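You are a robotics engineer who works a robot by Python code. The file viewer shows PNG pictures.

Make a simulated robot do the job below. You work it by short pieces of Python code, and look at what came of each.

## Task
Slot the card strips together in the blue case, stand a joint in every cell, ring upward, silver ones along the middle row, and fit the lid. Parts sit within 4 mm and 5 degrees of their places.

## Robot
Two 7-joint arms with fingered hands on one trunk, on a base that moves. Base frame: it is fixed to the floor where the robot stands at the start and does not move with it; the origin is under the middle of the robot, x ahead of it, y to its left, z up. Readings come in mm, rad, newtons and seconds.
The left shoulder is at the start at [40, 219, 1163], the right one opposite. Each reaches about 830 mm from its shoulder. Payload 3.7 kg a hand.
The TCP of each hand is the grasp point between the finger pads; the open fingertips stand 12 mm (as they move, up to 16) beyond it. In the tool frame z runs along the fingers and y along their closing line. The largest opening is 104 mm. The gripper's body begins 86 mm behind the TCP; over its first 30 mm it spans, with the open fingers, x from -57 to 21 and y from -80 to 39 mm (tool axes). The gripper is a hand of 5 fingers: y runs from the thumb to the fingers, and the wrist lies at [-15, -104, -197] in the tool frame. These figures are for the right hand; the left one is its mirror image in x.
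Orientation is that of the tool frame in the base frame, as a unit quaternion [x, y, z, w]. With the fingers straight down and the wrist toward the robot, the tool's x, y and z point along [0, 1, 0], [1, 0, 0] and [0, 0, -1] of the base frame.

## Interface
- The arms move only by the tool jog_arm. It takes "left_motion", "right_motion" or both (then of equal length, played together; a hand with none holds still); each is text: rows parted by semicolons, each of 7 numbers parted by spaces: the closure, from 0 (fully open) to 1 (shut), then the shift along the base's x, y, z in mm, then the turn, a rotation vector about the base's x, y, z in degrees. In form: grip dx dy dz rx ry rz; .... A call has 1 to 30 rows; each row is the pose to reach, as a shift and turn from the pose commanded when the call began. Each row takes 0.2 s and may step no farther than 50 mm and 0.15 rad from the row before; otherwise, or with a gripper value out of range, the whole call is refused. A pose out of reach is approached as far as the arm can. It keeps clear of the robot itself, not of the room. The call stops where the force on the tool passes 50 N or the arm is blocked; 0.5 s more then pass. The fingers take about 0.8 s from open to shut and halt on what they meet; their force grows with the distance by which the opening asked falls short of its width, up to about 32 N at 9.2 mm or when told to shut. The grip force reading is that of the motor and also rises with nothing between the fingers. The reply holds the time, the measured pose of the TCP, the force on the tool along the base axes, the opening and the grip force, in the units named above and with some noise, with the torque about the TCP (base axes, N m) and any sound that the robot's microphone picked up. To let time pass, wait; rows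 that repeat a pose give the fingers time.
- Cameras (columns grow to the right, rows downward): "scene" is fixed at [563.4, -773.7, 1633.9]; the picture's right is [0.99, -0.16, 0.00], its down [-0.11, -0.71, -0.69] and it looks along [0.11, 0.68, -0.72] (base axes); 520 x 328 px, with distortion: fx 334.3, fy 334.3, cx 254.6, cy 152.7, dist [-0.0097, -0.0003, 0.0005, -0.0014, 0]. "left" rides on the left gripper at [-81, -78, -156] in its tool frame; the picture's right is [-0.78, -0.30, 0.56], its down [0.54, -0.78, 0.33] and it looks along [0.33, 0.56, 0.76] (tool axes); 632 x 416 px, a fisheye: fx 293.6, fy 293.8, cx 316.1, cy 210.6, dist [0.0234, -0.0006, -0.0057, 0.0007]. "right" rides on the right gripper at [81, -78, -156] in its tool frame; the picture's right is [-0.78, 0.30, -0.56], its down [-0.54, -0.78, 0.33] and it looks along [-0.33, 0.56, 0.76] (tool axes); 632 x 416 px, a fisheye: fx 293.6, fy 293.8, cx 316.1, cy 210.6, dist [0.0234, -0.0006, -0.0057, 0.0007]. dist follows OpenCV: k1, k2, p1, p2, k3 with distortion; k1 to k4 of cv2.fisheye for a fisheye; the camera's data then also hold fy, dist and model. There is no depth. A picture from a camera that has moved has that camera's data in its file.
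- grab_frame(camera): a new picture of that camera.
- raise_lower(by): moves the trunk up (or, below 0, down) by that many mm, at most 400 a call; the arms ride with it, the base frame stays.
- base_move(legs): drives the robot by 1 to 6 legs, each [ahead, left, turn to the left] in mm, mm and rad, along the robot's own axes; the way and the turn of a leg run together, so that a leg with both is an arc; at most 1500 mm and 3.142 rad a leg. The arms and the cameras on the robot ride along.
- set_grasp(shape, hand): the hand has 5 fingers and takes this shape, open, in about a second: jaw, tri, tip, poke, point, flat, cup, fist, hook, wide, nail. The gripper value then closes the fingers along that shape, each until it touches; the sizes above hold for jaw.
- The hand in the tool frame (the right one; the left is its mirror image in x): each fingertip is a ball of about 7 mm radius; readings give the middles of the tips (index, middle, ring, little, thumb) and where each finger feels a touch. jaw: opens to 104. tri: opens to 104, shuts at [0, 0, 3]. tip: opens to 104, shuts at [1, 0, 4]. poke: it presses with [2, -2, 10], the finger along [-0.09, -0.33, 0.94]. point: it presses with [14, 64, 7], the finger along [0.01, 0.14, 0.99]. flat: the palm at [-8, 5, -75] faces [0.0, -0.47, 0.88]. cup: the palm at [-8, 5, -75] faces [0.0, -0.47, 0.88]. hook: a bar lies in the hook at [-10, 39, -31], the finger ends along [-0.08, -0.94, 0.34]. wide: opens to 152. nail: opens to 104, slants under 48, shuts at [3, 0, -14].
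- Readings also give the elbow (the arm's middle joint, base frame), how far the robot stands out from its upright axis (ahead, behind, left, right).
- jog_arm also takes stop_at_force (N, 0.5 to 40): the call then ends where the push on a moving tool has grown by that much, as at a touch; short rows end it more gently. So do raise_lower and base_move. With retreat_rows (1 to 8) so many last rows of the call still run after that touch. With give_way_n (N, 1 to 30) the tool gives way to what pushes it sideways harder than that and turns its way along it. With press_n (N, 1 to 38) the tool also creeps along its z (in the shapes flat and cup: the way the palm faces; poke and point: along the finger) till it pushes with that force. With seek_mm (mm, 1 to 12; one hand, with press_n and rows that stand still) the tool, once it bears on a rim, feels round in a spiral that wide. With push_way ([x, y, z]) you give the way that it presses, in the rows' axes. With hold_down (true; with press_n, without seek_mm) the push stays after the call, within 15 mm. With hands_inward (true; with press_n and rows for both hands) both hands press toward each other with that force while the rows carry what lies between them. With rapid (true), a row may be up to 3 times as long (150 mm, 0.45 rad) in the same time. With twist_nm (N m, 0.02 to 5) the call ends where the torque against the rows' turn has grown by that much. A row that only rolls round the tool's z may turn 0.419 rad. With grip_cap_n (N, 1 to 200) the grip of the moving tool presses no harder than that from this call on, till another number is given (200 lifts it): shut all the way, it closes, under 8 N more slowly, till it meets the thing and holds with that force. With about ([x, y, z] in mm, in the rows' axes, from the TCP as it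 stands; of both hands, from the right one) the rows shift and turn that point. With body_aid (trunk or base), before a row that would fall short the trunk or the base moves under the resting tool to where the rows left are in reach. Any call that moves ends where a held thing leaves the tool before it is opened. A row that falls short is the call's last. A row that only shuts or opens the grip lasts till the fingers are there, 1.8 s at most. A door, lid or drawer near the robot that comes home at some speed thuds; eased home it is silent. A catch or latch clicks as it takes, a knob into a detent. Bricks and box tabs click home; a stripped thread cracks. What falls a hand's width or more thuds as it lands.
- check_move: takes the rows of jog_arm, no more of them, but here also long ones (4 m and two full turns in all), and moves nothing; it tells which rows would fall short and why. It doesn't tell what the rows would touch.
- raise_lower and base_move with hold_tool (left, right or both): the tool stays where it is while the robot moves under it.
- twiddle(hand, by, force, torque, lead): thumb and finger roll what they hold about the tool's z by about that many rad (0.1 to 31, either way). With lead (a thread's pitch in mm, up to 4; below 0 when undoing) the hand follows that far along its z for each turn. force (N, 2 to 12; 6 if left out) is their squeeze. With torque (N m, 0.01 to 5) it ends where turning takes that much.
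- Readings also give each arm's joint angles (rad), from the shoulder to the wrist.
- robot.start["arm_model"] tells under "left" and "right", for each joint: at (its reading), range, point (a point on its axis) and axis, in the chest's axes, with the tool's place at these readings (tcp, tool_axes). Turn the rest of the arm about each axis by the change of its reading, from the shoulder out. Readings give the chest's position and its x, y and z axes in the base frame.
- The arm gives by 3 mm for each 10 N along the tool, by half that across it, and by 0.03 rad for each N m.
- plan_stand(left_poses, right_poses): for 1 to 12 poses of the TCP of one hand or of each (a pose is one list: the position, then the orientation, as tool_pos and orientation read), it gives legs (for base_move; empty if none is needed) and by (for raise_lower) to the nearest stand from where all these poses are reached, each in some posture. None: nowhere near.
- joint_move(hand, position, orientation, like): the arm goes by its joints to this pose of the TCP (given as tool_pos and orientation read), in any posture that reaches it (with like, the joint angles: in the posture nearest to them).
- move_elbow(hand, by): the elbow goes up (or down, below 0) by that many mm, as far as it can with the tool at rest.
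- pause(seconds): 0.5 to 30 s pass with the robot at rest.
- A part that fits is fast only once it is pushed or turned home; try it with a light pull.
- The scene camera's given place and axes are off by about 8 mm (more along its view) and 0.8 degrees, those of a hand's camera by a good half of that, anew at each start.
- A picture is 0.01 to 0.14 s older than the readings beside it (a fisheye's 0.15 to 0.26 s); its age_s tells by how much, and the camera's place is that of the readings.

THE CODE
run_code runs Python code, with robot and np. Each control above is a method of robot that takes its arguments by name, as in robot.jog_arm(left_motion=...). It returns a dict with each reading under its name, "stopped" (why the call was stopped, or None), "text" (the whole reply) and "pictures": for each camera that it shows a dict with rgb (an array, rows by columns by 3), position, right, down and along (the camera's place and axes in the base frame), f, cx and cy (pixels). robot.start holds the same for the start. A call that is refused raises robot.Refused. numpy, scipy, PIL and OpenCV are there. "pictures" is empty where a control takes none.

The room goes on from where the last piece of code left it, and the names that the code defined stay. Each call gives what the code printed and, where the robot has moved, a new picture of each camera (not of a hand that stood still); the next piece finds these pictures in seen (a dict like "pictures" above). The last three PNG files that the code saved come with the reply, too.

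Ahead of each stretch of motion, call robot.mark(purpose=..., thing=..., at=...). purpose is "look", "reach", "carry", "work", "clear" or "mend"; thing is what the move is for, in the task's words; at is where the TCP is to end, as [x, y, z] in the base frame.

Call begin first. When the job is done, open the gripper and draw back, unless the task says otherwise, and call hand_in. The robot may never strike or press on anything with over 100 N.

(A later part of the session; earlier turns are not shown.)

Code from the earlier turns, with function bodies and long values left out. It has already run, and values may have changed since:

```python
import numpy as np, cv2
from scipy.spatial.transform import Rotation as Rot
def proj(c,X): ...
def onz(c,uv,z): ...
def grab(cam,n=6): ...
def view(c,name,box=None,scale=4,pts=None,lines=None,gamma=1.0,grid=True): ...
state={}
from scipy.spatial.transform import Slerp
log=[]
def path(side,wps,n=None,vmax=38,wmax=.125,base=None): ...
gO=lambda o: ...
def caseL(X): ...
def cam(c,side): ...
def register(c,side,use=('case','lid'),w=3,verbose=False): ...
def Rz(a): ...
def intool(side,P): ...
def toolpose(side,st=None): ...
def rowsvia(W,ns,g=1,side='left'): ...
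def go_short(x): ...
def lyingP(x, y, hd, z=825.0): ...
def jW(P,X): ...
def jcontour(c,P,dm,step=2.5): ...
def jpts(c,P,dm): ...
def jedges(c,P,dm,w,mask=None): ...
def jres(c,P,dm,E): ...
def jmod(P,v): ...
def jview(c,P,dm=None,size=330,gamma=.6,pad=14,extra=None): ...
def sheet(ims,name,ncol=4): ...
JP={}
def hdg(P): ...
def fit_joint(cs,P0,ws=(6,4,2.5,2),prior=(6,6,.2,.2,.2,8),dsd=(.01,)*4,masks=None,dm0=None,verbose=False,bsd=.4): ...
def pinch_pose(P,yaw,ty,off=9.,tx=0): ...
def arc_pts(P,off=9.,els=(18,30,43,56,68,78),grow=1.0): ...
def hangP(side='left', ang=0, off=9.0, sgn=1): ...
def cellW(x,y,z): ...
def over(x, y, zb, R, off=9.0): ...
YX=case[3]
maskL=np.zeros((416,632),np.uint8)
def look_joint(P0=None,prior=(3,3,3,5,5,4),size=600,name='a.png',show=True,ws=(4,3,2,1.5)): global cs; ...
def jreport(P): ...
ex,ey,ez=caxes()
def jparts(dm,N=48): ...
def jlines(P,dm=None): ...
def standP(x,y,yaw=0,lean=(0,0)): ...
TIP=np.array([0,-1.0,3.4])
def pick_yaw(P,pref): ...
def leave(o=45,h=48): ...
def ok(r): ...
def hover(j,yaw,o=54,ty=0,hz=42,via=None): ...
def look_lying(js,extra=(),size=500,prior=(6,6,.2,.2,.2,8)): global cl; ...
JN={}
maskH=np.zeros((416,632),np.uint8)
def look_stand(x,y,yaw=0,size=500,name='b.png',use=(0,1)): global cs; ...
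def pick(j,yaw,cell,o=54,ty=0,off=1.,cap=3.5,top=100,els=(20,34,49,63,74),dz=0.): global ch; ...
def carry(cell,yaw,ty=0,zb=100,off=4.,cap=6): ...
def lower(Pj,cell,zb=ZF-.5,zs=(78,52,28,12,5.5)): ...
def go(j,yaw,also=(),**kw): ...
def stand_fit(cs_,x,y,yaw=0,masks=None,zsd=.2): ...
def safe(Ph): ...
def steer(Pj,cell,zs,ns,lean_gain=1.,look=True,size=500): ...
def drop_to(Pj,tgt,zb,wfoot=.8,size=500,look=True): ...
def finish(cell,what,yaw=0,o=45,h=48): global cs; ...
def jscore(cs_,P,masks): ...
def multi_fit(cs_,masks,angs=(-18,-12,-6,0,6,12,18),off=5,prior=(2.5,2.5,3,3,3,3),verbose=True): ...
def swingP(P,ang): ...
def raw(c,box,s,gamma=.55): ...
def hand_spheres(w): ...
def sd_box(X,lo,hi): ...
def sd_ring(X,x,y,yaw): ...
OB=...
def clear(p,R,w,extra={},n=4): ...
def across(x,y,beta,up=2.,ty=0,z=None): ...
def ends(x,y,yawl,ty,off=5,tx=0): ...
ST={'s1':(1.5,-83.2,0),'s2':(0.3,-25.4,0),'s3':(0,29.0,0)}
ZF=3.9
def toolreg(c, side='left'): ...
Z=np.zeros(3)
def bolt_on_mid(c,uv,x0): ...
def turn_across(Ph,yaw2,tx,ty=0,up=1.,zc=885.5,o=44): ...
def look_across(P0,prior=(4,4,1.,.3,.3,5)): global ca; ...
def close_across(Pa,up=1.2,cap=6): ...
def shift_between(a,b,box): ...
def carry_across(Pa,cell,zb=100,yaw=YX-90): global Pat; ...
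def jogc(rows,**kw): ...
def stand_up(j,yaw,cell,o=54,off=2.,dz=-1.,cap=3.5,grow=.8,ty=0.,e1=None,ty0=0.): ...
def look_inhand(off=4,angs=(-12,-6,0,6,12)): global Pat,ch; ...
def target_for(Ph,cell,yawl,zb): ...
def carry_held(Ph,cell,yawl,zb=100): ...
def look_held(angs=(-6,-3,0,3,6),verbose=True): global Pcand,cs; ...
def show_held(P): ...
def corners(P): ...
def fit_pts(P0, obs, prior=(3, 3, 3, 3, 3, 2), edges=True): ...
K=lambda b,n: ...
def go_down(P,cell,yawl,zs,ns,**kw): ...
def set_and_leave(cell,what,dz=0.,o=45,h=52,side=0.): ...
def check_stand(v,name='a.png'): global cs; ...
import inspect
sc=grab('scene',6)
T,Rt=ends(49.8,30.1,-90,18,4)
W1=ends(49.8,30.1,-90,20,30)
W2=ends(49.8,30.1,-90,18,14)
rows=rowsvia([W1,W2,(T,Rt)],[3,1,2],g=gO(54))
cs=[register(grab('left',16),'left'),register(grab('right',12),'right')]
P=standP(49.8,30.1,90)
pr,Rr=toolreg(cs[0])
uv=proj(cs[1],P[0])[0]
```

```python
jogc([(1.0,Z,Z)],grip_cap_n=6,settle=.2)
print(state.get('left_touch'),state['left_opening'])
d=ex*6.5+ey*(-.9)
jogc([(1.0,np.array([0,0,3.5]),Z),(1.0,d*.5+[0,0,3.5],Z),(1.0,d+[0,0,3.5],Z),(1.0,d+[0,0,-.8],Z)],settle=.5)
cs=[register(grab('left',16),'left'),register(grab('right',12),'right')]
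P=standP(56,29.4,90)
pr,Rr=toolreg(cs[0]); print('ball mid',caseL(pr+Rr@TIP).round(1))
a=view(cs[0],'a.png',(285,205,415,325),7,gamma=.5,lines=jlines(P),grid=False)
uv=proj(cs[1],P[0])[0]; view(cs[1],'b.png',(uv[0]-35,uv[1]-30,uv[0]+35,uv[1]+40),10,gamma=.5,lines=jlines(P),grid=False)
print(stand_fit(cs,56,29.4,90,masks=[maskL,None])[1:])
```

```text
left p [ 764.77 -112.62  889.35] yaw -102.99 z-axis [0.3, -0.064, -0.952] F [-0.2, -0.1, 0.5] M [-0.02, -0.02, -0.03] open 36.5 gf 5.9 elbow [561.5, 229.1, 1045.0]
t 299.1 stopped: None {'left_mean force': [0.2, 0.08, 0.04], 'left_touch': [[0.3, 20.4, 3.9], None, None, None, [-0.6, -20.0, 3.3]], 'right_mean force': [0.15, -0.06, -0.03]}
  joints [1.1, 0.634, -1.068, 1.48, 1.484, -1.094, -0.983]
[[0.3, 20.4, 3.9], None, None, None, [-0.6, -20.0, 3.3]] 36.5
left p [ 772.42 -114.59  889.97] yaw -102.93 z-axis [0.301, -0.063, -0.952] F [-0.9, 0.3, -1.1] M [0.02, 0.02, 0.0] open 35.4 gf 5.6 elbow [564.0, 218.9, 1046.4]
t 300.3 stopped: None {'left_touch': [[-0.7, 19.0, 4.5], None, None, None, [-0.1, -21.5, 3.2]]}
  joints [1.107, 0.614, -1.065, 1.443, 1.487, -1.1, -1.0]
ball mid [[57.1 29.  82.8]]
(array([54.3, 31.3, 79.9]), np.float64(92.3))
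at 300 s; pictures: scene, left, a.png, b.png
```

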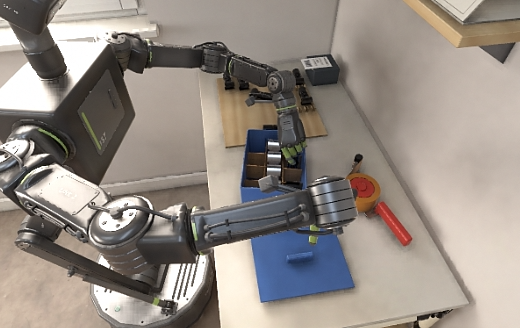

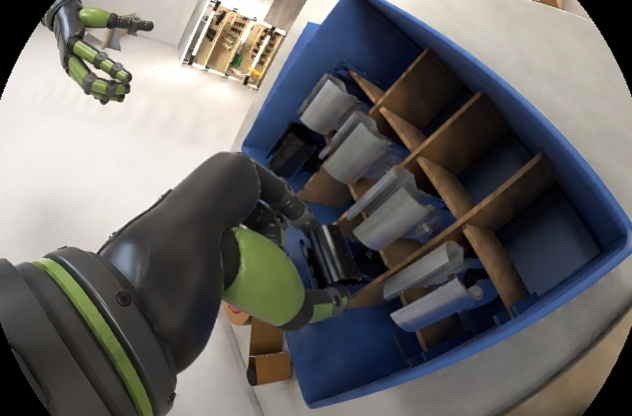

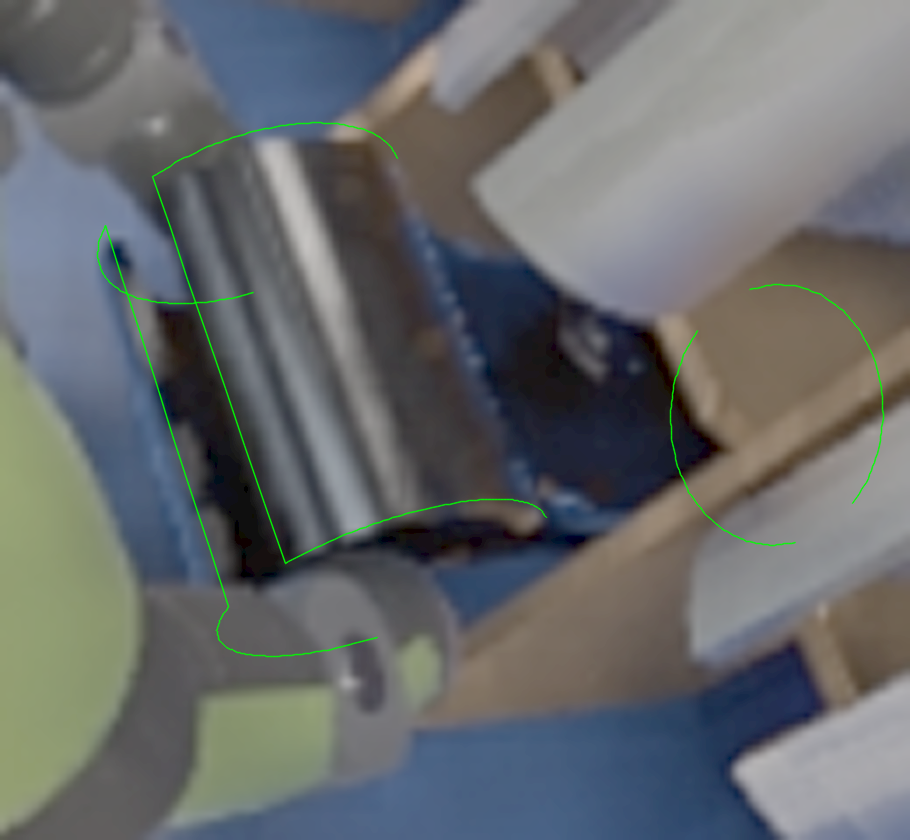

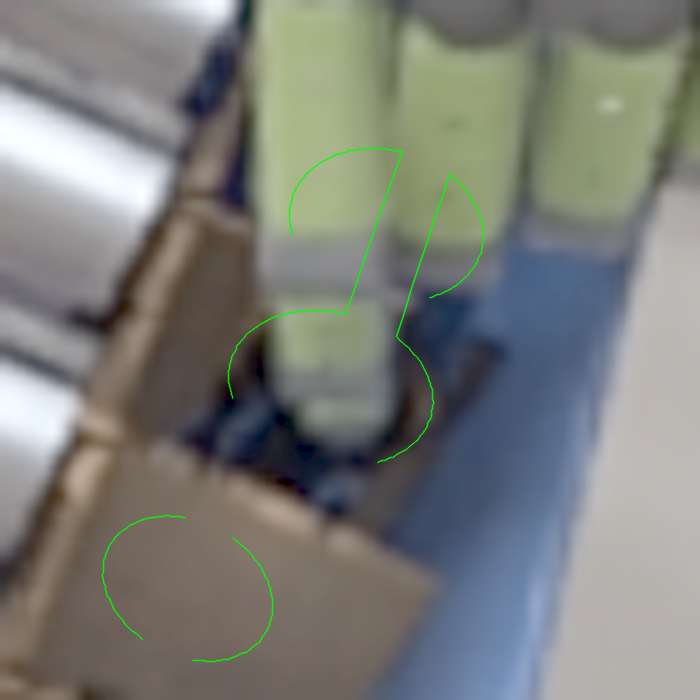

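```python
set_and_leave((56,29.5),'black',dz=-1.5,o=47,h=50)
check_stand((56,29.5,90),'a.png')
for c,m in zip(cs,(maskL,None)): print(stand_fit([c],56,29.5,90,masks=[m])[1:])
```

```text
left p [ 770.75 -114.76  939.73] yaw -102.92 z-axis [0.301, -0.065, -0.951] F [-0.6, 0.3, 0.6] M [0.04, 0.02, 0.0] open 48.7 gf 0.0 elbow [570.9, 223.1, 1064.9]
t 302.4 stopped: None {}
  joints [1.185, 0.62, -1.033, 1.475, 1.511, -1.187, -0.944]
(array([54.4, 30.1, 79.9]), np.float64(92.0))
(array([57.9, 29.5, 79.9]), np.float64(91.8))
at 302 s; pictures: scene, left, a.png
```

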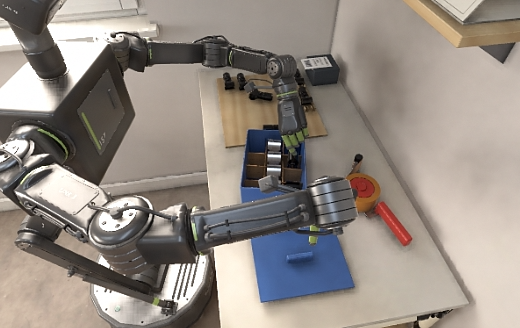

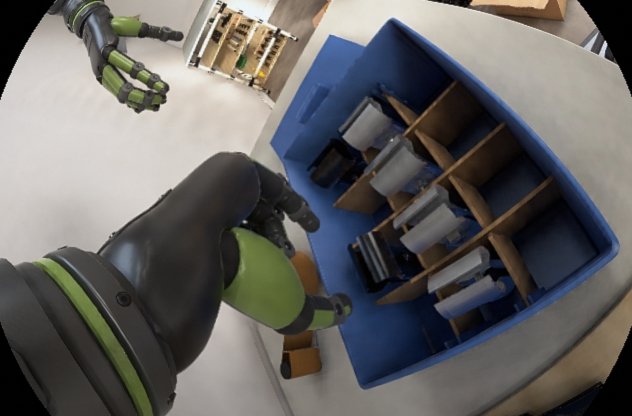

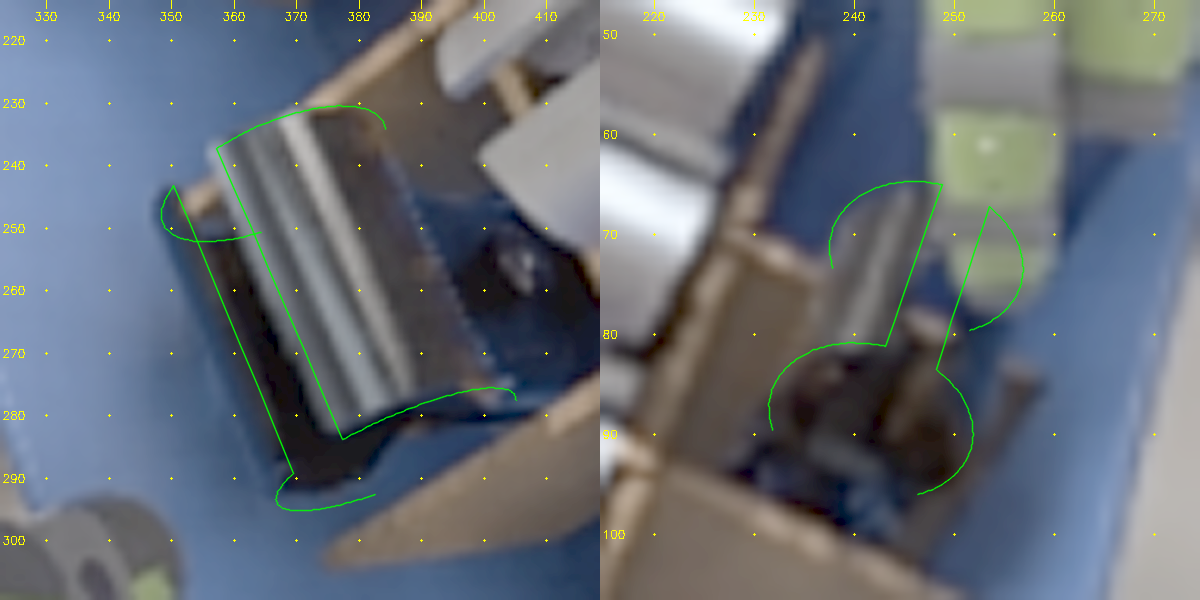

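```python
ST['b1']=(57.2,29.2,90)
def search(x,y,extra={},yawls=range(-135,-39,5),tys=range(-36,37,6),off=6,w=45,n=6):
    out=[]
    for yl in yawls:
        for ty in tys:
            c=clear(*ends(x,y,yl,ty,off),w,extra,n=3); out.append((c[0][0],yl,ty,c))
    out.sort(key=lambda o:-o[0])
    for o in out[:n]: print(o)
    return out
o1=search(56,-28.5)
print()
o2=search(-56,-28.5)
print()
o3=search(-56,28,extra={'n':(-56,-28.5,90)})
```

```text
(6.0, -55, 12, [(6.0, 'wall+x', 'index0'), (6.5, 'c1', 'index0'), (6.8, 'b1', 'thumb0')])
(5.6, -55, 18, [(5.6, 'c1', 'index0'), (6.9, 'b1', 'thumb0'), (7.2, 'wall+x', 'index0')])
(5.4, -50, 24, [(5.4, 'wall+x', 'index0'), (5.6, 'c1', 'index0'), (6.3, 's2', 'thumb0')])
(4.8, -60, 12, [(4.8, 'b1', 'thumb0'), (5.5, 'c1', 'index0'), (8.9, 'wall+x', 'index0')])
(4.7, -60, 18, [(4.7, 'c1', 'index0'), (5.0, 'b1', 'thumb0'), (9.4, 'wall+x', 'index0')])
(4.7, -55, 6, [(4.7, 'wall+x', 'index0'), (6.5, 'b1', 'thumb0'), (7.2, 'c1', 'index0')])

(15.3, -105, -24, [(15.3, 'short0', 'thumb0'), (15.4, 's1', 'ring1'), (15.6, 'short-54', 'index0')])
(15.3, -105, -18, [(15.3, 'short0', 'thumb0'), (15.6, 'short-54', 'index0'), (15.9, 'wall-x', 'index0')])
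(15.3, -100, -24, [(15.3, 'short0', 'thumb0'), (15.6, 'short-54', 'index0'), (17.0, 's2', 'ring1')])
(15.3, -100, -18, [(15.3, 'short0', 'thumb0'), (15.6, 'short-54', 'index0'), (18.4, 'wall-x', 'index0')])
(15.3, -100, -12, [(15.3, 'short0', 'thumb0'), (15.6, 'short-54', 'index0'), (17.2, 'wall-x', 'index1')])
(15.3, -95, -24, [(15.3, 'short0', 'thumb0'), (15.6, 'short-54', 'index0'), (15.7, 's2', 'ring1')])

(6.0, -55, -24, [(6.0, 'wall-x', 'thumb0'), (6.7, 'n', 'index0'), (8.1, 's3', 'ring1')])
(5.2, -55, -18, [(5.2, 'wall-x', 'thumb0'), (6.3, 'n', 'index0'), (12.0, 's3', 'ring1')])
(4.6, -60, -24, [(4.6, 'n', 'index0'), (7.6, 's3', 'ring1'), (8.1, 'wall-x', 'thumb0')])
(4.2, -60, -18, [(4.2, 'n', 'index0'), (8.1, 'wall-x', 'thumb0'), (11.8, 's3', 'ring1')])
(4.0, -55, -30, [(4.0, 's3', 'ring1'), (6.0, 'wall-x', 'thumb0'), (6.8, 'n', 'index0')])
(4.0, -50, -30, [(4.0, 'wall-x', 'thumb0'), (5.3, 's3', 'ring1'), (8.8, 'n', 'index0')])
at 302 s; pictures: none, as the robot has not moved
```

```python
for i,l in enumerate(log):
    if l['time']<205: continue
    p,R=l['TP']['left']; b=caseL(p+R@TIP).ravel()
    Rl=Rz(-YX)@R; y=Rl[:,1]; z=Rl[:,2]
    t=l.get('left_touch')
    print(i,l['time'],b.round(1),'yawl %.0f'%np.degrees(np.arctan2(y[1],y[0])),'ytilt %.0f'%np.degrees(np.arcsin(y[2])),'z',z.round(2),'o',l.get('left_opening'),'gf',l.get('left_grasp_force'),'F',l.get('left_wrist_force'),[x for x in (t or []) if x])
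```

```text
84 205.6 [ 54.2 -81.3 145.6] yawl 0 ytilt -1 z [-0.02 -0.22 -0.97] o 55.3 gf 0.2 F [-0.1, -0.2, 0.3] []
85 208.8 [ 54.2 -75.1 123.6] yawl -90 ytilt 25 z [-0.   -0.42 -0.91] o 38.9 gf 0.0 F [0.1, 0.3, 0.7] []
86 209.6 [ 52.8 -74.9  97.9] yawl -90 ytilt 25 z [-0.01 -0.42 -0.91] o 39.5 gf 0.1 F [-0.3, -0.5, -0.5] []
87 210.7 [ 52.2 -75.9  81.9] yawl -90 ytilt 25 z [-0.   -0.42 -0.91] o 39.5 gf 0.1 F [-0.4, 0.4, 0.6] []
88 212.0 [ 52.2 -75.7  82.1] yawl -90 ytilt 25 z [-0.01 -0.42 -0.91] o 23.5 gf 6.0 F [-0.3, 0.9, 0.8] [[0.0, 15.2, 6.2], [-0.6, -15.9, 5.8]]
89 213.4 [ 56.3 -80.8  86.2] yawl -90 ytilt 25 z [-0.   -0.42 -0.91] o 24.8 gf 5.9 F [-1.1, 1.2, 5.7] [[-0.1, 14.5, 4.8], [0.1, -14.2, 5.2]]
90 214.8 [ 54.6 -74.3 137.6] yawl -90 ytilt 25 z [-0.   -0.42 -0.91] o 43.3 gf 0.1 F [0.2, -0.1, -0.9] []
91 218.1 [-111.6  269.9   65.5] yawl -67 ytilt 0 z [-0.   -0.01 -1.  ] o 52.9 gf 0.0 F [-0.1, 0.3, -0.2] []
92 220.8 [-111.8  273.7   19.6] yawl -68 ytilt -0 z [ 0.01  0.   -1.  ] o 38.7 gf 3.3 F [0.3, 0.1, -0.5] [[-0.5, 20.7, 3.3], [0.1, -19.6, 2.6]]
93 222.8 [-167.   252.7  122. ] yawl -68 ytilt -0 z [ 0.01  0.   -1.  ] o 36.7 gf 3.4 F [-0.1, -0.3, -1.8] [[0.0, 20.2, 2.9], [-0.3, -20.0, 3.4]]
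94 226.4 [  0.9  81.6 166. ] yawl 0 ytilt 0 z [ 0. -0. -1.] o 34.3 gf 6.2 F [0.0, -0.6, -0.7] [[-0.4, 19.6, 3.5], [1.2, -20.3, 2.7]]
95 227.8 [-2.4 81.3 83. ] yawl -0 ytilt 0 z [ 0. -0. -1.] o 35.5 gf 5.8 F [-0.4, 0.3, 0.5] [[0.2, 19.7, 4.9], [0.0, -19.7, 2.9]]
96 229.7 [ -0.3  83.1 130.5] yawl 0 ytilt 0 z [ 0. -0. -1.] o 44.5 gf 0.1 F [-0.3, 0.2, -0.8] []
97 234.1 [ 19.6 528.7  65.1] yawl 102 ytilt -0 z [-0. -0. -1.] o 53.4 gf 0.1 F [-0.1, 0.7, 0.8] []
98 236.7 [ 21.7 529.   20.3] yawl 102 ytilt -0 z [ 0. -0. -1.] o 36.6 gf 3.3 F [-0.2, 0.5, 0.4] [[0.1, 18.8, 3.6], [-0.1, -20.5, 2.7]]
99 238.8 [-67.8 508.8  81.9] yawl 102 ytilt -0 z [ 0. -0. -1.] o 37.2 gf 3.7 F [-1.2, -0.1, 0.9] [[0.3, 18.2, 4.7], [-1.2, -21.2, 3.0]]
100 242.9 [-73.1 508.   81.4] yawl 12 ytilt 25 z [ 0.41  0.09 -0.91] o 42.3 gf 0.2 F [0.2, -0.3, -0.2] []
101 244.4 [-69.8 507.6  81.9] yawl 13 ytilt 25 z [ 0.41  0.09 -0.91] o 31.6 gf 5.8 F [-0.2, 0.4, -0.4] [[0.5, 16.0, 5.2], [-0.3, -18.4, 5.3]]
102 245.3 [-68.9 507.1  87.7] yawl 13 ytilt 25 z [ 0.41  0.09 -0.91] o 29.4 gf 6.3 F [-0.3, 0.4, -2.1] [[0.0, 14.9, 4.8], [0.5, -18.5, 3.9]]
103 251.6 [-59.9 118.2 201.7] yawl -60 ytilt 28 z [ 0.22 -0.41 -0.88] o 9.1 gf 0.0 F [0.5, 0.1, 0.4] []
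104 256.3 [-31.1 151.5 124.3] yawl -6 ytilt 3 z [ 0.04 -0.23 -0.97] o 94.9 gf 0.1 F [0.3, -0.7, -1.0] []
105 262.5 [-34.8 171.1 181.8] yawl -17 ytilt 10 z [ 0.1  -0.26 -0.96] o 80.3 gf 0.1 F [-0.2, 0.8, -0.5] []
106 269.4 [-28.3 143.   64.3] yawl 3 ytilt 0 z [ 0.01 -0.24 -0.97] o 96.5 gf 0.1 F [-0.1, 0.5, -0.9] []
107 274.1 [-27.8 136.3  15.1] yawl 3 ytilt -0 z [ 0.01 -0.25 -0.97] o 96.5 gf 0.0 F [0.3, 0.1, -0.2] []
108 275.3 [-28.2 136.2  15.1] yawl 3 ytilt -0 z [ 0.01 -0.25 -0.97] o 90.3 gf 6.3 F [-0.5, 0.7, 0.8] [[-0.2, 47.0, 0.3], [-0.9, -44.9, -6.4]]
109 277.6 [-83.  286.9  22.9] yawl 3 ytilt 0 z [ 0.02 -0.25 -0.97] o 90.0 gf 6.1 F [-0.2, 0.3, 4.7] [[-0.3, 47.1, -0.9], [0.1, -45.8, -5.6]]
110 281.1 [-46.6 290.7  56.5] yawl -86 ytilt 0 z [ 0. -0. -1.] o 52.5 gf 0.0 F [0.9, 0.7, -0.4] []
111 283.6 [-46.9 291.2  20.4] yawl -87 ytilt -0 z [-0.  0. -1.] o 36.4 gf 3.8 F [0.6, -0.5, -0.4] [[0.5, 19.0, 3.6], [0.2, -20.7, 3.3]]
112 285.5 [-141.6  286.2   86. ] yawl -87 ytilt -0 z [ 0.  0. -1.] o 36.4 gf 3.2 F [-0.5, 0.0, 1.4] [[0.7, 19.0, 4.1], [0.1, -21.4, 3.8]]
113 288.7 [-54.1 -32.5 163.2] yawl -89 ytilt 0 z [ 0.12 -0.01 -0.99] o 35.4 gf 5.8 F [3.5, 0.2, 3.7] [[0.9, 18.1, 3.4], [2.4, -22.4, 3.5]]
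114 290.0 [-56.2 -26.7 179.1] yawl -89 ytilt 0 z [ 0.11 -0.   -0.99] o 32.5 gf 4.4 F [-0.9, 0.3, -2.1] [[0.2, 18.7, 3.9], [-1.1, -20.2, 3.8]]
115 292.1 [ 54.1  26.7 150.8] yawl -89 ytilt 1 z [ 0.52 -0.01 -0.86] o 33.2 gf 5.7 F [0.4, -0.4, -2.2] [[0.1, 19.0, 4.0], [-0.5, -21.6, 3.0]]
116 293.5 [54.  29.9 68.8] yawl -89 ytilt 2 z [ 0.57 -0.02 -0.82] o 33.2 gf 5.8 F [0.1, 0.5, -1.5] [[-0.1, 18.7, 3.7], [-0.4, -21.3, 2.9]]
117 295.9 [ 52.7  27.3 133.3] yawl -89 ytilt 2 z [ 0.57 -0.02 -0.82] o 48.0 gf 0.0 F [-0.2, -0.3, -0.4] []
118 297.6 [49.8 30.4 81.8] yawl -90 ytilt -0 z [ 0.31  0.01 -0.95] o 52.6 gf 0.1 F [-0.5, 0.6, -0.4] []
119 299.1 [49.8 30.4 81.8] yawl -90 ytilt -0 z [ 0.31  0.   -0.95] o 36.5 gf 5.9 F [-0.2, -0.1, 0.5] [[0.3, 20.4, 3.9], [-0.6, -20.0, 3.3]]
120 300.3 [57.7 30.2 82.4] yawl -90 ytilt -0 z [ 0.31  0.01 -0.95] o 35.4 gf 5.6 F [-0.9, 0.3, -1.1] [[-0.7, 19.0, 4.5], [-0.1, -21.5, 3.2]]
121 302.4 [ 56.2  29.7 132.1] yawl -90 ytilt -0 z [ 0.31  0.   -0.95] o 48.7 gf 0.0 F [-0.6, 0.3, 0.6] []
at 302 s; pictures: none, as the robot has not moved
```

```python
for y in (-28.5,-29.7):
  for off in (6,8):
    for ty in (0,12,24,34):
        print(y,off,ty,clear(*ends(56,y,-90,ty,off),36.5,n=2),'|',clear(*ends(56,y,-90,ty,off),43,n=3))
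print('reversed')
for ty in (0,-12,-24): print(ty,clear(*ends(56,-28.5,90,ty,8),36.5,n=2),'|',clear(*ends(56,-28.5,90,ty,8),43,n=3))
print(hand_spheres(36.5)[0],state['left_fingertips'] if 'left_fingertips' in state else [k for k in state if 'left' in k])
```

```text
-28.5 6 0 [(0.1, 'b1', 'thumb0'), (6.6, 'c1', 'index0')] | [(-2.6, 'b1', 'thumb0'), (4.1, 'c1', 'index0'), (8.2, 'wall+x', 'ring1')]
-28.5 6 12 [(0.2, 'b1', 'thumb0'), (6.4, 'c1', 'index0')] | [(-2.6, 'b1', 'thumb0'), (3.9, 'c1', 'index0'), (15.3, 'short0', 'thumb0')]
-28.5 6 24 [(0.1, 'b1', 'thumb0'), (5.7, 'c1', 'index0')] | [(-2.6, 'b1', 'thumb0'), (3.4, 'c1', 'index0'), (15.3, 'short0', 'thumb0')]
-28.5 6 34 [(-0.0, 'b1', 'thumb0'), (4.8, 'c1', 'index0')] | [(-2.7, 'b1', 'thumb0'), (2.7, 'c1', 'index0'), (13.8, 's1', 'index1')]
-28.5 8 0 [(0.8, 'b1', 'thumb0'), (7.7, 'c1', 'index0')] | [(-1.7, 'b1', 'thumb0'), (5.2, 'c1', 'index0'), (10.2, 'wall+x', 'ring1')]
-28.5 8 12 [(0.9, 'b1', 'thumb0'), (7.5, 'c1', 'index0')] | [(-1.7, 'b1', 'thumb0'), (5.0, 'c1', 'index0'), (17.3, 'short0', 'thumb0')]
-28.5 8 24 [(0.8, 'b1', 'thumb0'), (7.0, 'c1', 'index0')] | [(-1.8, 'b1', 'thumb0'), (4.6, 'c1', 'index0'), (17.3, 'short0', 'thumb0')]
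-28.5 8 34 [(0.7, 'b1', 'thumb0'), (6.1, 'c1', 'index0')] | [(-1.9, 'b1', 'thumb0'), (3.9, 'c1', 'index0'), (15.2, 's1', 'index1')]
-29.7 6 0 [(1.1, 'b1', 'thumb0'), (5.6, 'c1', 'index0')] | [(-1.4, 'b1', 'thumb0'), (3.1, 'c1', 'index0'), (8.2, 'wall+x', 'ring1')]
-29.7 6 12 [(1.1, 'b1', 'thumb0'), (5.4, 'c1', 'index0')] | [(-1.4, 'b1', 'thumb0'), (2.9, 'c1', 'index0'), (15.3, 'short0', 'thumb0')]
-29.7 6 24 [(1.1, 'b1', 'thumb0'), (4.8, 'c1', 'index0')] | [(-1.4, 'b1', 'thumb0'), (2.4, 'c1', 'index0'), (15.3, 'short0', 'thumb0')]
-29.7 6 34 [(0.9, 'b1', 'thumb0'), (3.9, 'c1', 'index0')] | [(-1.5, 'b1', 'thumb0'), (1.7, 'c1', 'index0'), (13.4, 's1', 'index1')]
-29.7 8 0 [(2.0, 'b1', 'thumb0'), (6.7, 'c1', 'index0')] | [(-0.7, 'b1', 'thumb0'), (4.1, 'c1', 'index0'), (10.2, 'wall+x', 'ring1')]
-29.7 8 12 [(2.0, 'b1', 'thumb0'), (6.5, 'c1', 'index0')] | [(-0.7, 'b1', 'thumb0'), (4.0, 'c1', 'index0'), (17.3, 'short0', 'thumb0')]
-29.7 8 24 [(1.9, 'b1', 'thumb0'), (6.0, 'c1', 'index0')] | [(-0.8, 'b1', 'thumb0'), (3.6, 'c1', 'index0'), (17.3, 'short0', 'thumb0')]
-29.7 8 34 [(1.8, 'b1', 'thumb0'), (5.2, 'c1', 'index0')] | [(-0.9, 'b1', 'thumb0'), (3.0, 'c1', 'index0'), (14.8, 's1', 'index1')]
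reversed
0 [(1.1, 'b1', 'index0'), (7.0, 'c1', 'thumb0')] | [(-1.4, 'b1', 'index0'), (4.1, 'c1', 'thumb0'), (17.3, 'short-54', 'thumb0')]
-12 [(1.2, 'b1', 'index0'), (6.9, 'c1', 'thumb0')] | [(-1.3, 'b1', 'index0'), (4.1, 'c1', 'thumb0'), (17.3, 'short-54', 'thumb0')]
-24 [(1.1, 'b1', 'index0'), (6.7, 'c1', 'thumb0')] | [(-1.3, 'b1', 'index0'), (4.0, 'c1', 'thumb0'), (13.8, 's2', 'ring1')]
('thumb0', array([  0.  , -25.75,   3.  ]), np.float64(7.0)) [[0.3, 32.6, 4.5], [8.8, -4.4, -47.1], [25.4, -5.3, -55.7], [36.5, -8.0, -63.1], [0.9, -32.8, 2.9]]
at 302 s; pictures: none, as the robot has not moved
```

```python
print(JP[8][0],hdg(JP[8]))
go(8,hdg(JP[8])+90-360,ty=0)
print(state['left_joint angles'])
```

```text
[788.73  74.33 825.99] 171.48610145095256
left p [789.33  74.72 870.67] yaw -98.95 z-axis [-0.0, -0.003, -1.0] F [0.0, 0.5, -0.5] M [-0.02, 0.02, 0.01] open 51.8 gf 0.0 elbow [543.3, 280.6, 1063.2]
t 304.2 stopped: None {}
[(95, 0.35)] v [ 0.34  4.12 -0.05 -0.01  0.   -0.45] bloom -0.65
8 [789.1  78.4 825.9] 171.0
[1.091, 0.808, -0.972, 1.086, 1.799, -1.449, -1.326]
at 304 s; pictures: scene, left, a.png
```

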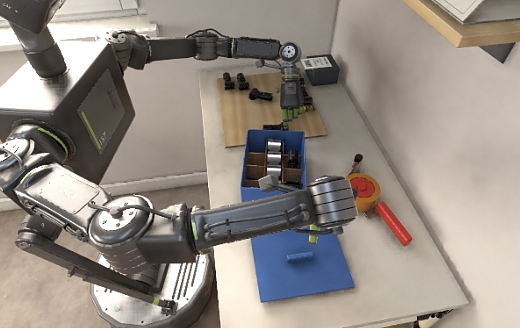

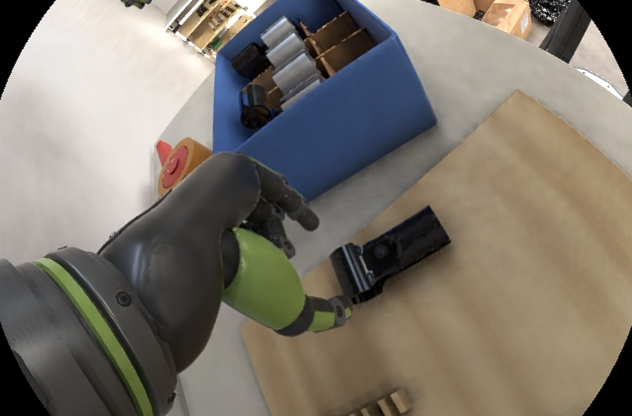

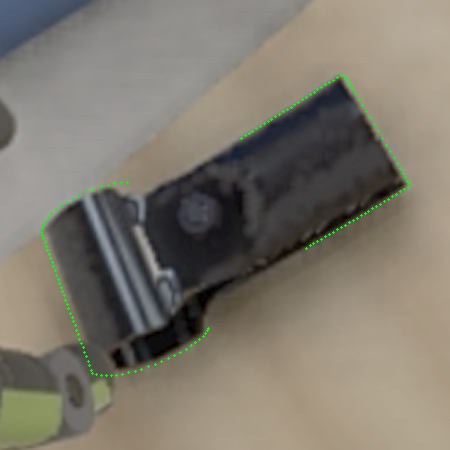

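```python
JP[8]=JN[8]
Ph=stand_up(8,hdg(JP[8])+90-360,(56,-29.5),off=5.,dz=-1.,ty=10.)
```

```text
left p [794.9   76.35 827.81] yaw -98.83 z-axis [0.001, -0.004, -1.0] F [0.4, -0.4, 0.0] M [0.01, -0.02, -0.01] open 35.8 gf 3.5 elbow [543.6, 268.5, 1049.2]
t 306.7 stopped: None {'left_touch': [[0.0, 20.4, 3.6], None, None, None, [-0.1, -19.8, 3.2]]}
  joints [1.04, 0.757, -0.97, 0.983, 1.78, -1.407, -1.421]
left p [699.34  91.36 897.92] yaw -98.68 z-axis [0.166, -0.024, -0.986] F [-0.2, 0.4, -1.7] M [0.0, 0.0, -0.02] open 36.3 gf 3.4 elbow [465.9, 375.8, 1081.1]
t 308.8 stopped: None {'left_touch': [[-0.8, 20.2, 3.9], None, None, None, [-0.2, -20.1, 3.7]]}
  joints [0.88, 1.201, -0.901, 1.752, 1.836, -1.166, -1.148]
[(-12, np.float64(-11.0), 38), (-6, np.float64(-2.1), 81), (0, np.float64(-2.8), 95), (6, np.float64(5.7), 47), (12, np.float64(13.9), 43)]
pinch in joint frame [-7.9 -0.   0.8] lean (swing, along closing) [-2.8  0.2] ring [700.4  92.1 886.7]
at 309 s; pictures: scene, left, c.png
```

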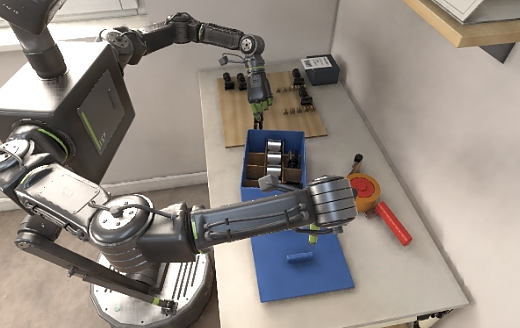

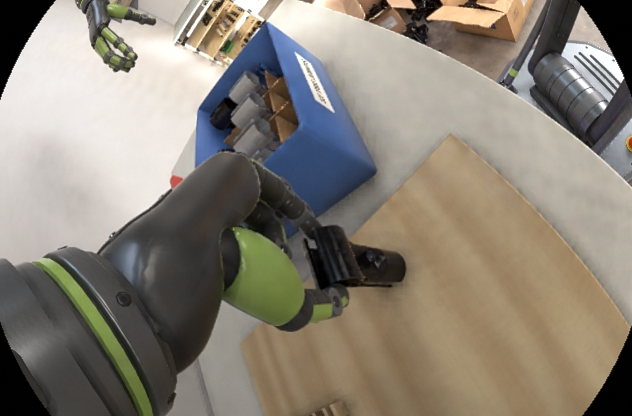

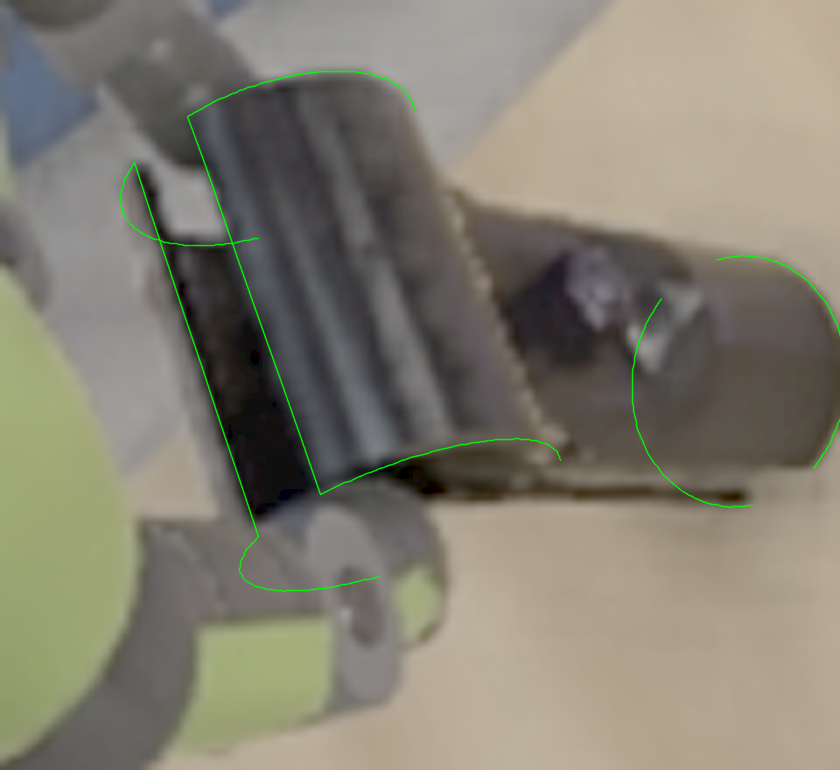

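```python
def footcheck(rows,Pa):
    p,R=toolpose('left'); prev=(np.zeros(3),np.zeros(3)); m=(99,None)
    tt=np.linspace(0,2*np.pi,12,endpoint=False)
    for g,d,w in rows:
        for t in (.25,.5,.75,1):
            dd=prev[0]+(d-prev[0])*t; ww=prev[1]+(w-prev[1])*t
            Rn=Rot.from_rotvec(np.radians(ww)).as_matrix()@R; c=p+dd+Rn@Pa[0]; A=Rn@Pa[1]
            X=caseL(np.concatenate([c+A[:,0]*L+16*(np.outer(np.cos(tt),A[:,1])+np.outer(np.sin(tt),A[:,2])) for L in(76,55)]))
            for k,(lo,hi) in OB.items():
                e=sd_box(X,lo,hi).min()
                if e<m[0]: m=(round(float(e),1),k)
            for k,v in ST.items():
                e=sd_ring(X,*v).min()
                if e<m[0]: m=(round(float(e),1),k)
        prev=(d,w)
    return m
def carry_held(Ph,cell,yawl,zb=104,dry=False,zf=128):
    p,R=toolpose('left'); (T,Rt),S=target_for(Ph,cell,yawl,zb); zc=T[2]+zf-zb
    sl=Slerp([0,1],Rot.from_matrix([R,Rt])); lp=caseL(p).ravel(); lt=caseL(T).ravel()
    t1=np.clip((lp[1]-150)/(lp[1]-lt[1]),0.02,.9); D=np.linalg.norm((T-p)[:2]); t2=1-6/D
    q=lambda t,z:np.array([*(p+(T-p)*t)[:2],z])
    wp=[(p+[0,0,24],R,1),(q(t1*.3,p[2]+(zc-p[2])*.7),sl(t1*.3).as_matrix(),1),(q(t1,zc),sl(min(t1*1.05,.95)).as_matrix(),1),(q(t2,zc),sl(.995).as_matrix(),1),(T,Rt,1)]
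    rows=path('left',wp,vmax=34,wmax=.115); m=footcheck(rows,intool('left',Ph)); print('rows',len(rows),'foot clearance',m,'hand',clear(*target_for(Ph,cell,yawl,ZF)[0],36.5,n=3))
    if dry: return rows
    if m[0]<6: raise RuntimeError('foot')
    jogc(rows,grip_cap_n=6,settle=.8)
    return look_held()
P=carry_held(Ph,(56,-29.5),-90)
```

```text
rows 12 foot clearance (13.5, 'wall+x') hand [(1.9, 'b1', 'thumb0'), (6.5, 'c1', 'index0'), (17.4, 'short-54', 'index0')]
left p [703.56  72.98 973.83] yaw -98.87 z-axis [0.175, -0.028, -0.984] F [0.0, 0.7, 0.6] M [-0.04, 0.04, -0.01] open 19.3 gf 0.0 elbow [480.1, 367.0, 1101.2]
t 310.1 stopped: stopped in row 5 (left hand): the held thing left the tool; the commanded pose is now the measured one {}
Traceback (most recent call last):
  File "code172", line 28, in <module>
    P=carry_held(Ph,(56,-29.5),-90)
  File "code172", line 26, in carry_held
    jogc(rows,grip_cap_n=6,settle=.8)
    ~~~~^^^^^^^^^^^^^^^^^^^^^^^^^^^^^
  File "code145", line 4, in jogc
    r=jog(rows,**kw); ok(r); print('  joints',state['left_joint angles']); return r
                      ~~^^^
  File "code100", line 9, in ok
    if r['stopped']: raise RuntimeError(r['stopped'])
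                     ^^^^^^^^^^^^^^^^^^^^^^^^^^^^^^^^
RuntimeError: stopped in row 5 (left hand): the held thing left the tool; the commanded pose is now the measured one
at 311 s; pictures: scene, left
```

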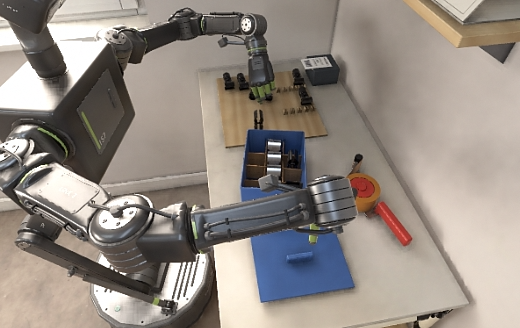

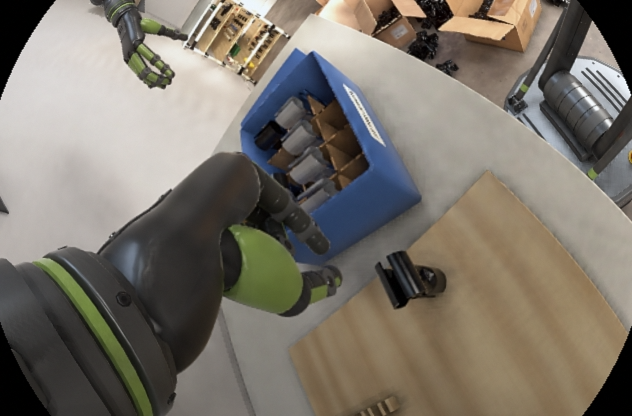

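```python
cl=cam(grab('left',14),'left')
def standW(x,y,yaw,z=885.8): return (np.array([x,y,z],float),Rz(yaw)@np.array([[0,0,-1],[1,0,0],[0,-1,0.]]).T)
uv=np.array([[402,279.]]); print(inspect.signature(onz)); g=onz(cl,uv,885.8); print(g)
g=np.ravel(g); best=[]
for yw in(-112,-99,-86):
    P,dm=fit_joint([cl],standW(g[0],g[1],yw),ws=(5,3,2,1.5),prior=(6,6,.3,.1,.1,10),masks=[maskH],verbose=True); b=P[1][:,1]
    print(P[0].round(1),np.degrees(np.arctan2(b[1],b[0])).round(1),jscore([cl],P,[maskH])); best.append((jscore([cl],P,[maskH]),P))
Ps=max(best,key=lambda b:b[0])[1]
view(cl,'a.png',(360,235,460,320),9,gamma=.5,lines=jlines(Ps),grid=False)
```

```text
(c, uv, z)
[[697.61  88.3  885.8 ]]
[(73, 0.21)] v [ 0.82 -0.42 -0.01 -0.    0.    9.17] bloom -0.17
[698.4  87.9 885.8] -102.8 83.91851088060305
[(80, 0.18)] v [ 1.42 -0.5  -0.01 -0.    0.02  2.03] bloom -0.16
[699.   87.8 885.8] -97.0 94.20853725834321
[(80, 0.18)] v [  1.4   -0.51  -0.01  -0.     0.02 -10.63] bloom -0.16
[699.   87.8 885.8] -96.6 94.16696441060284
at 311 s; pictures: a.png
```

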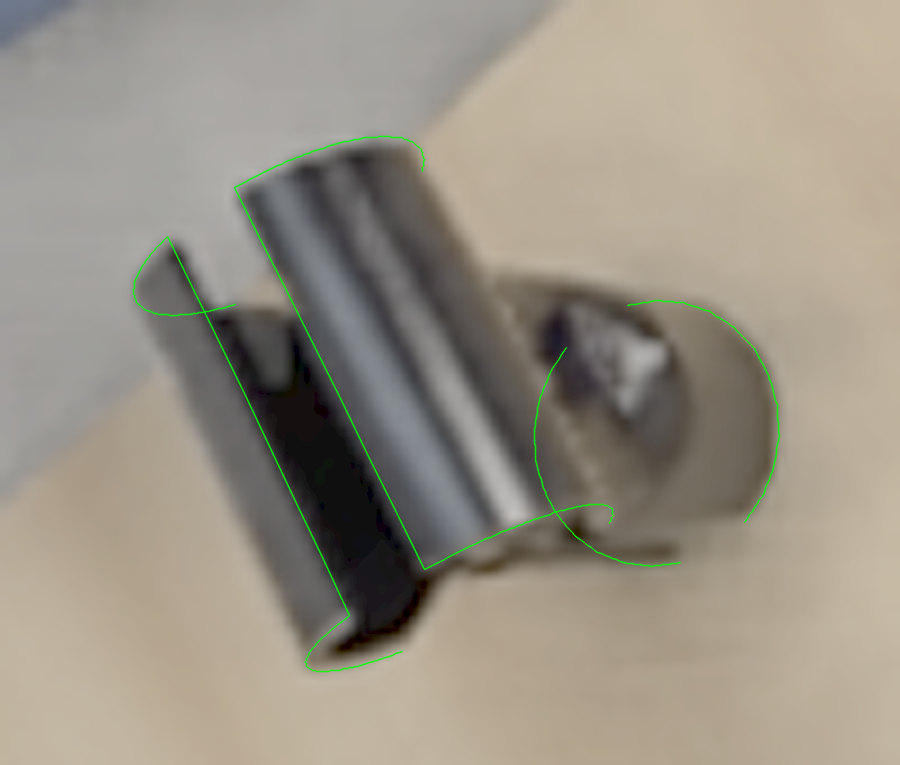

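```python
b=Ps[1][:,1]; yw=np.degrees(np.arctan2(b[1],b[0]))-.5
W=pinch_pose(Ps,yw,10.,off=3.); W=(W[0]+[0,0,-.5],W[1])
robot.mark(purpose='mend',thing='black joint',at=[float(a) for a in W[0]])
rows=rowsvia([(W[0]+[0,0,42],W[1]),(W[0]+[0,0,14],W[1]),W],[3,1,2],g=gO(54)); g,d,w=rows[-1]
jogc(rows+[(1.0,d,w)],grip_cap_n=6,settle=.2)
Ph=look_inhand(3,angs=(-4,0,4))
```

```text
left p [698.29  86.34 890.14] yaw -97.50 z-axis [0.172, -0.023, -0.985] F [0.0, 0.5, -1.6] M [-0.01, -0.03, 0.04] open 34.9 gf 6.2 elbow [457.7, 373.6, 1085.5]
t 313.7 stopped: None {'left_touch': [[0.2, 19.5, 4.9], None, None, None, [0.5, -20.5, 2.1]]}
  joints [0.85, 1.197, -0.895, 1.766, 1.81, -1.131, -1.127]
[(-4, np.float64(-0.4), 88), (0, np.float64(-0.1), 89), (4, np.float64(0.2), 89)]
pinch in joint frame [-3.2 -0.5  0.4] lean (swing, along closing) [-0.1  0.1] ring [699.4  86.7 883.6]
at 314 s; pictures: scene, left, c.png
```

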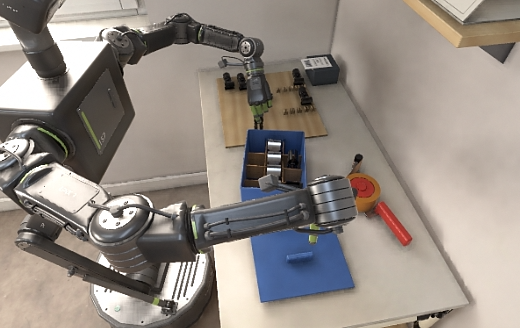

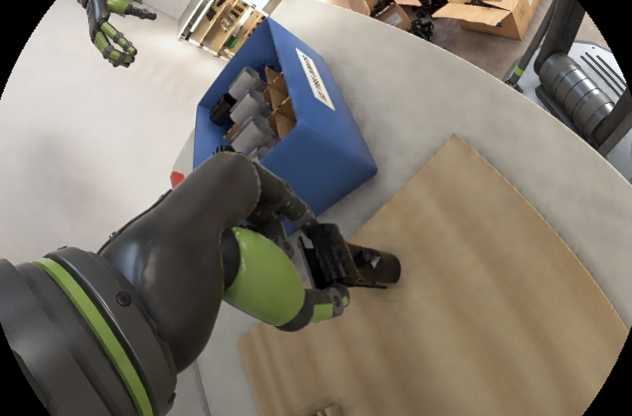

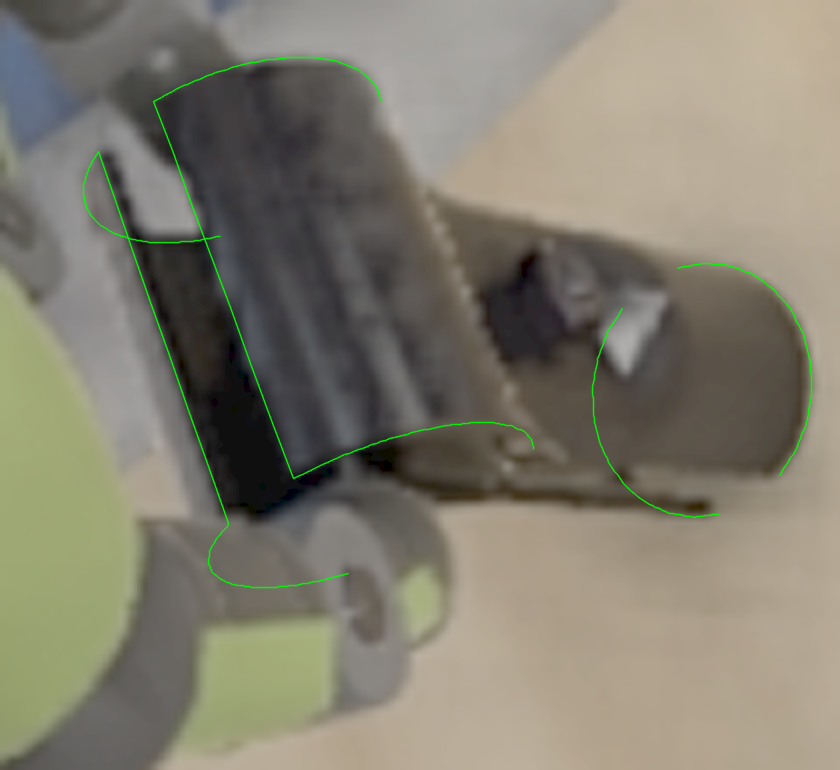

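```python
robot.mark(purpose='carry',thing='black joint',at=[float(a) for a in target_for(Ph,(56,-29.5),-90,ZF)[0][0]])
P=carry_held(Ph,(56,-29.5),-90)
```

```text
rows 12 foot clearance (13.5, 'wall+x') hand [(-0.9, 'b1', 'thumb0'), (4.6, 'c1', 'index0'), (12.3, 'wall+x', 'ring1')]
left p [ 758.25 -171.26  991.76] yaw -104.43 z-axis [0.177, -0.041, -0.983] F [-0.1, 0.3, -2.5] M [0.0, -0.03, -0.03] open 34.6 gf 5.9 elbow [593.7, 158.8, 1097.8]
t 316.6 stopped: None {'left_touch': [[0.0, 19.9, 3.8], None, None, None, [0.2, -19.8, 2.6]]}
  joints [1.333, 0.422, -1.035, 1.286, 1.578, -1.351, -0.86]
as held:
ring [ 56. -30. 181.] foot [ 56.3 -29.6 105. ] foot lean x,y deg [0.2 0.3] ring axis deg -89.9
  pinch in joint frame [-3.1 -1.8 -0.3]
[(98, -6, -5.8), (105, -3, -2.7), (120, 0, 0.5), (122, 3, 2.0), (85, 6, 6.5)]
best:
ring [ 55.7 -29.6 181.5] foot [ 58.7 -29.6 105.5] foot lean x,y deg [2.3 0. ] ring axis deg -89.9
  pinch in joint frame [-2.6 -1.4 -0.7]
at 317 s; pictures: scene, left, a.png
```

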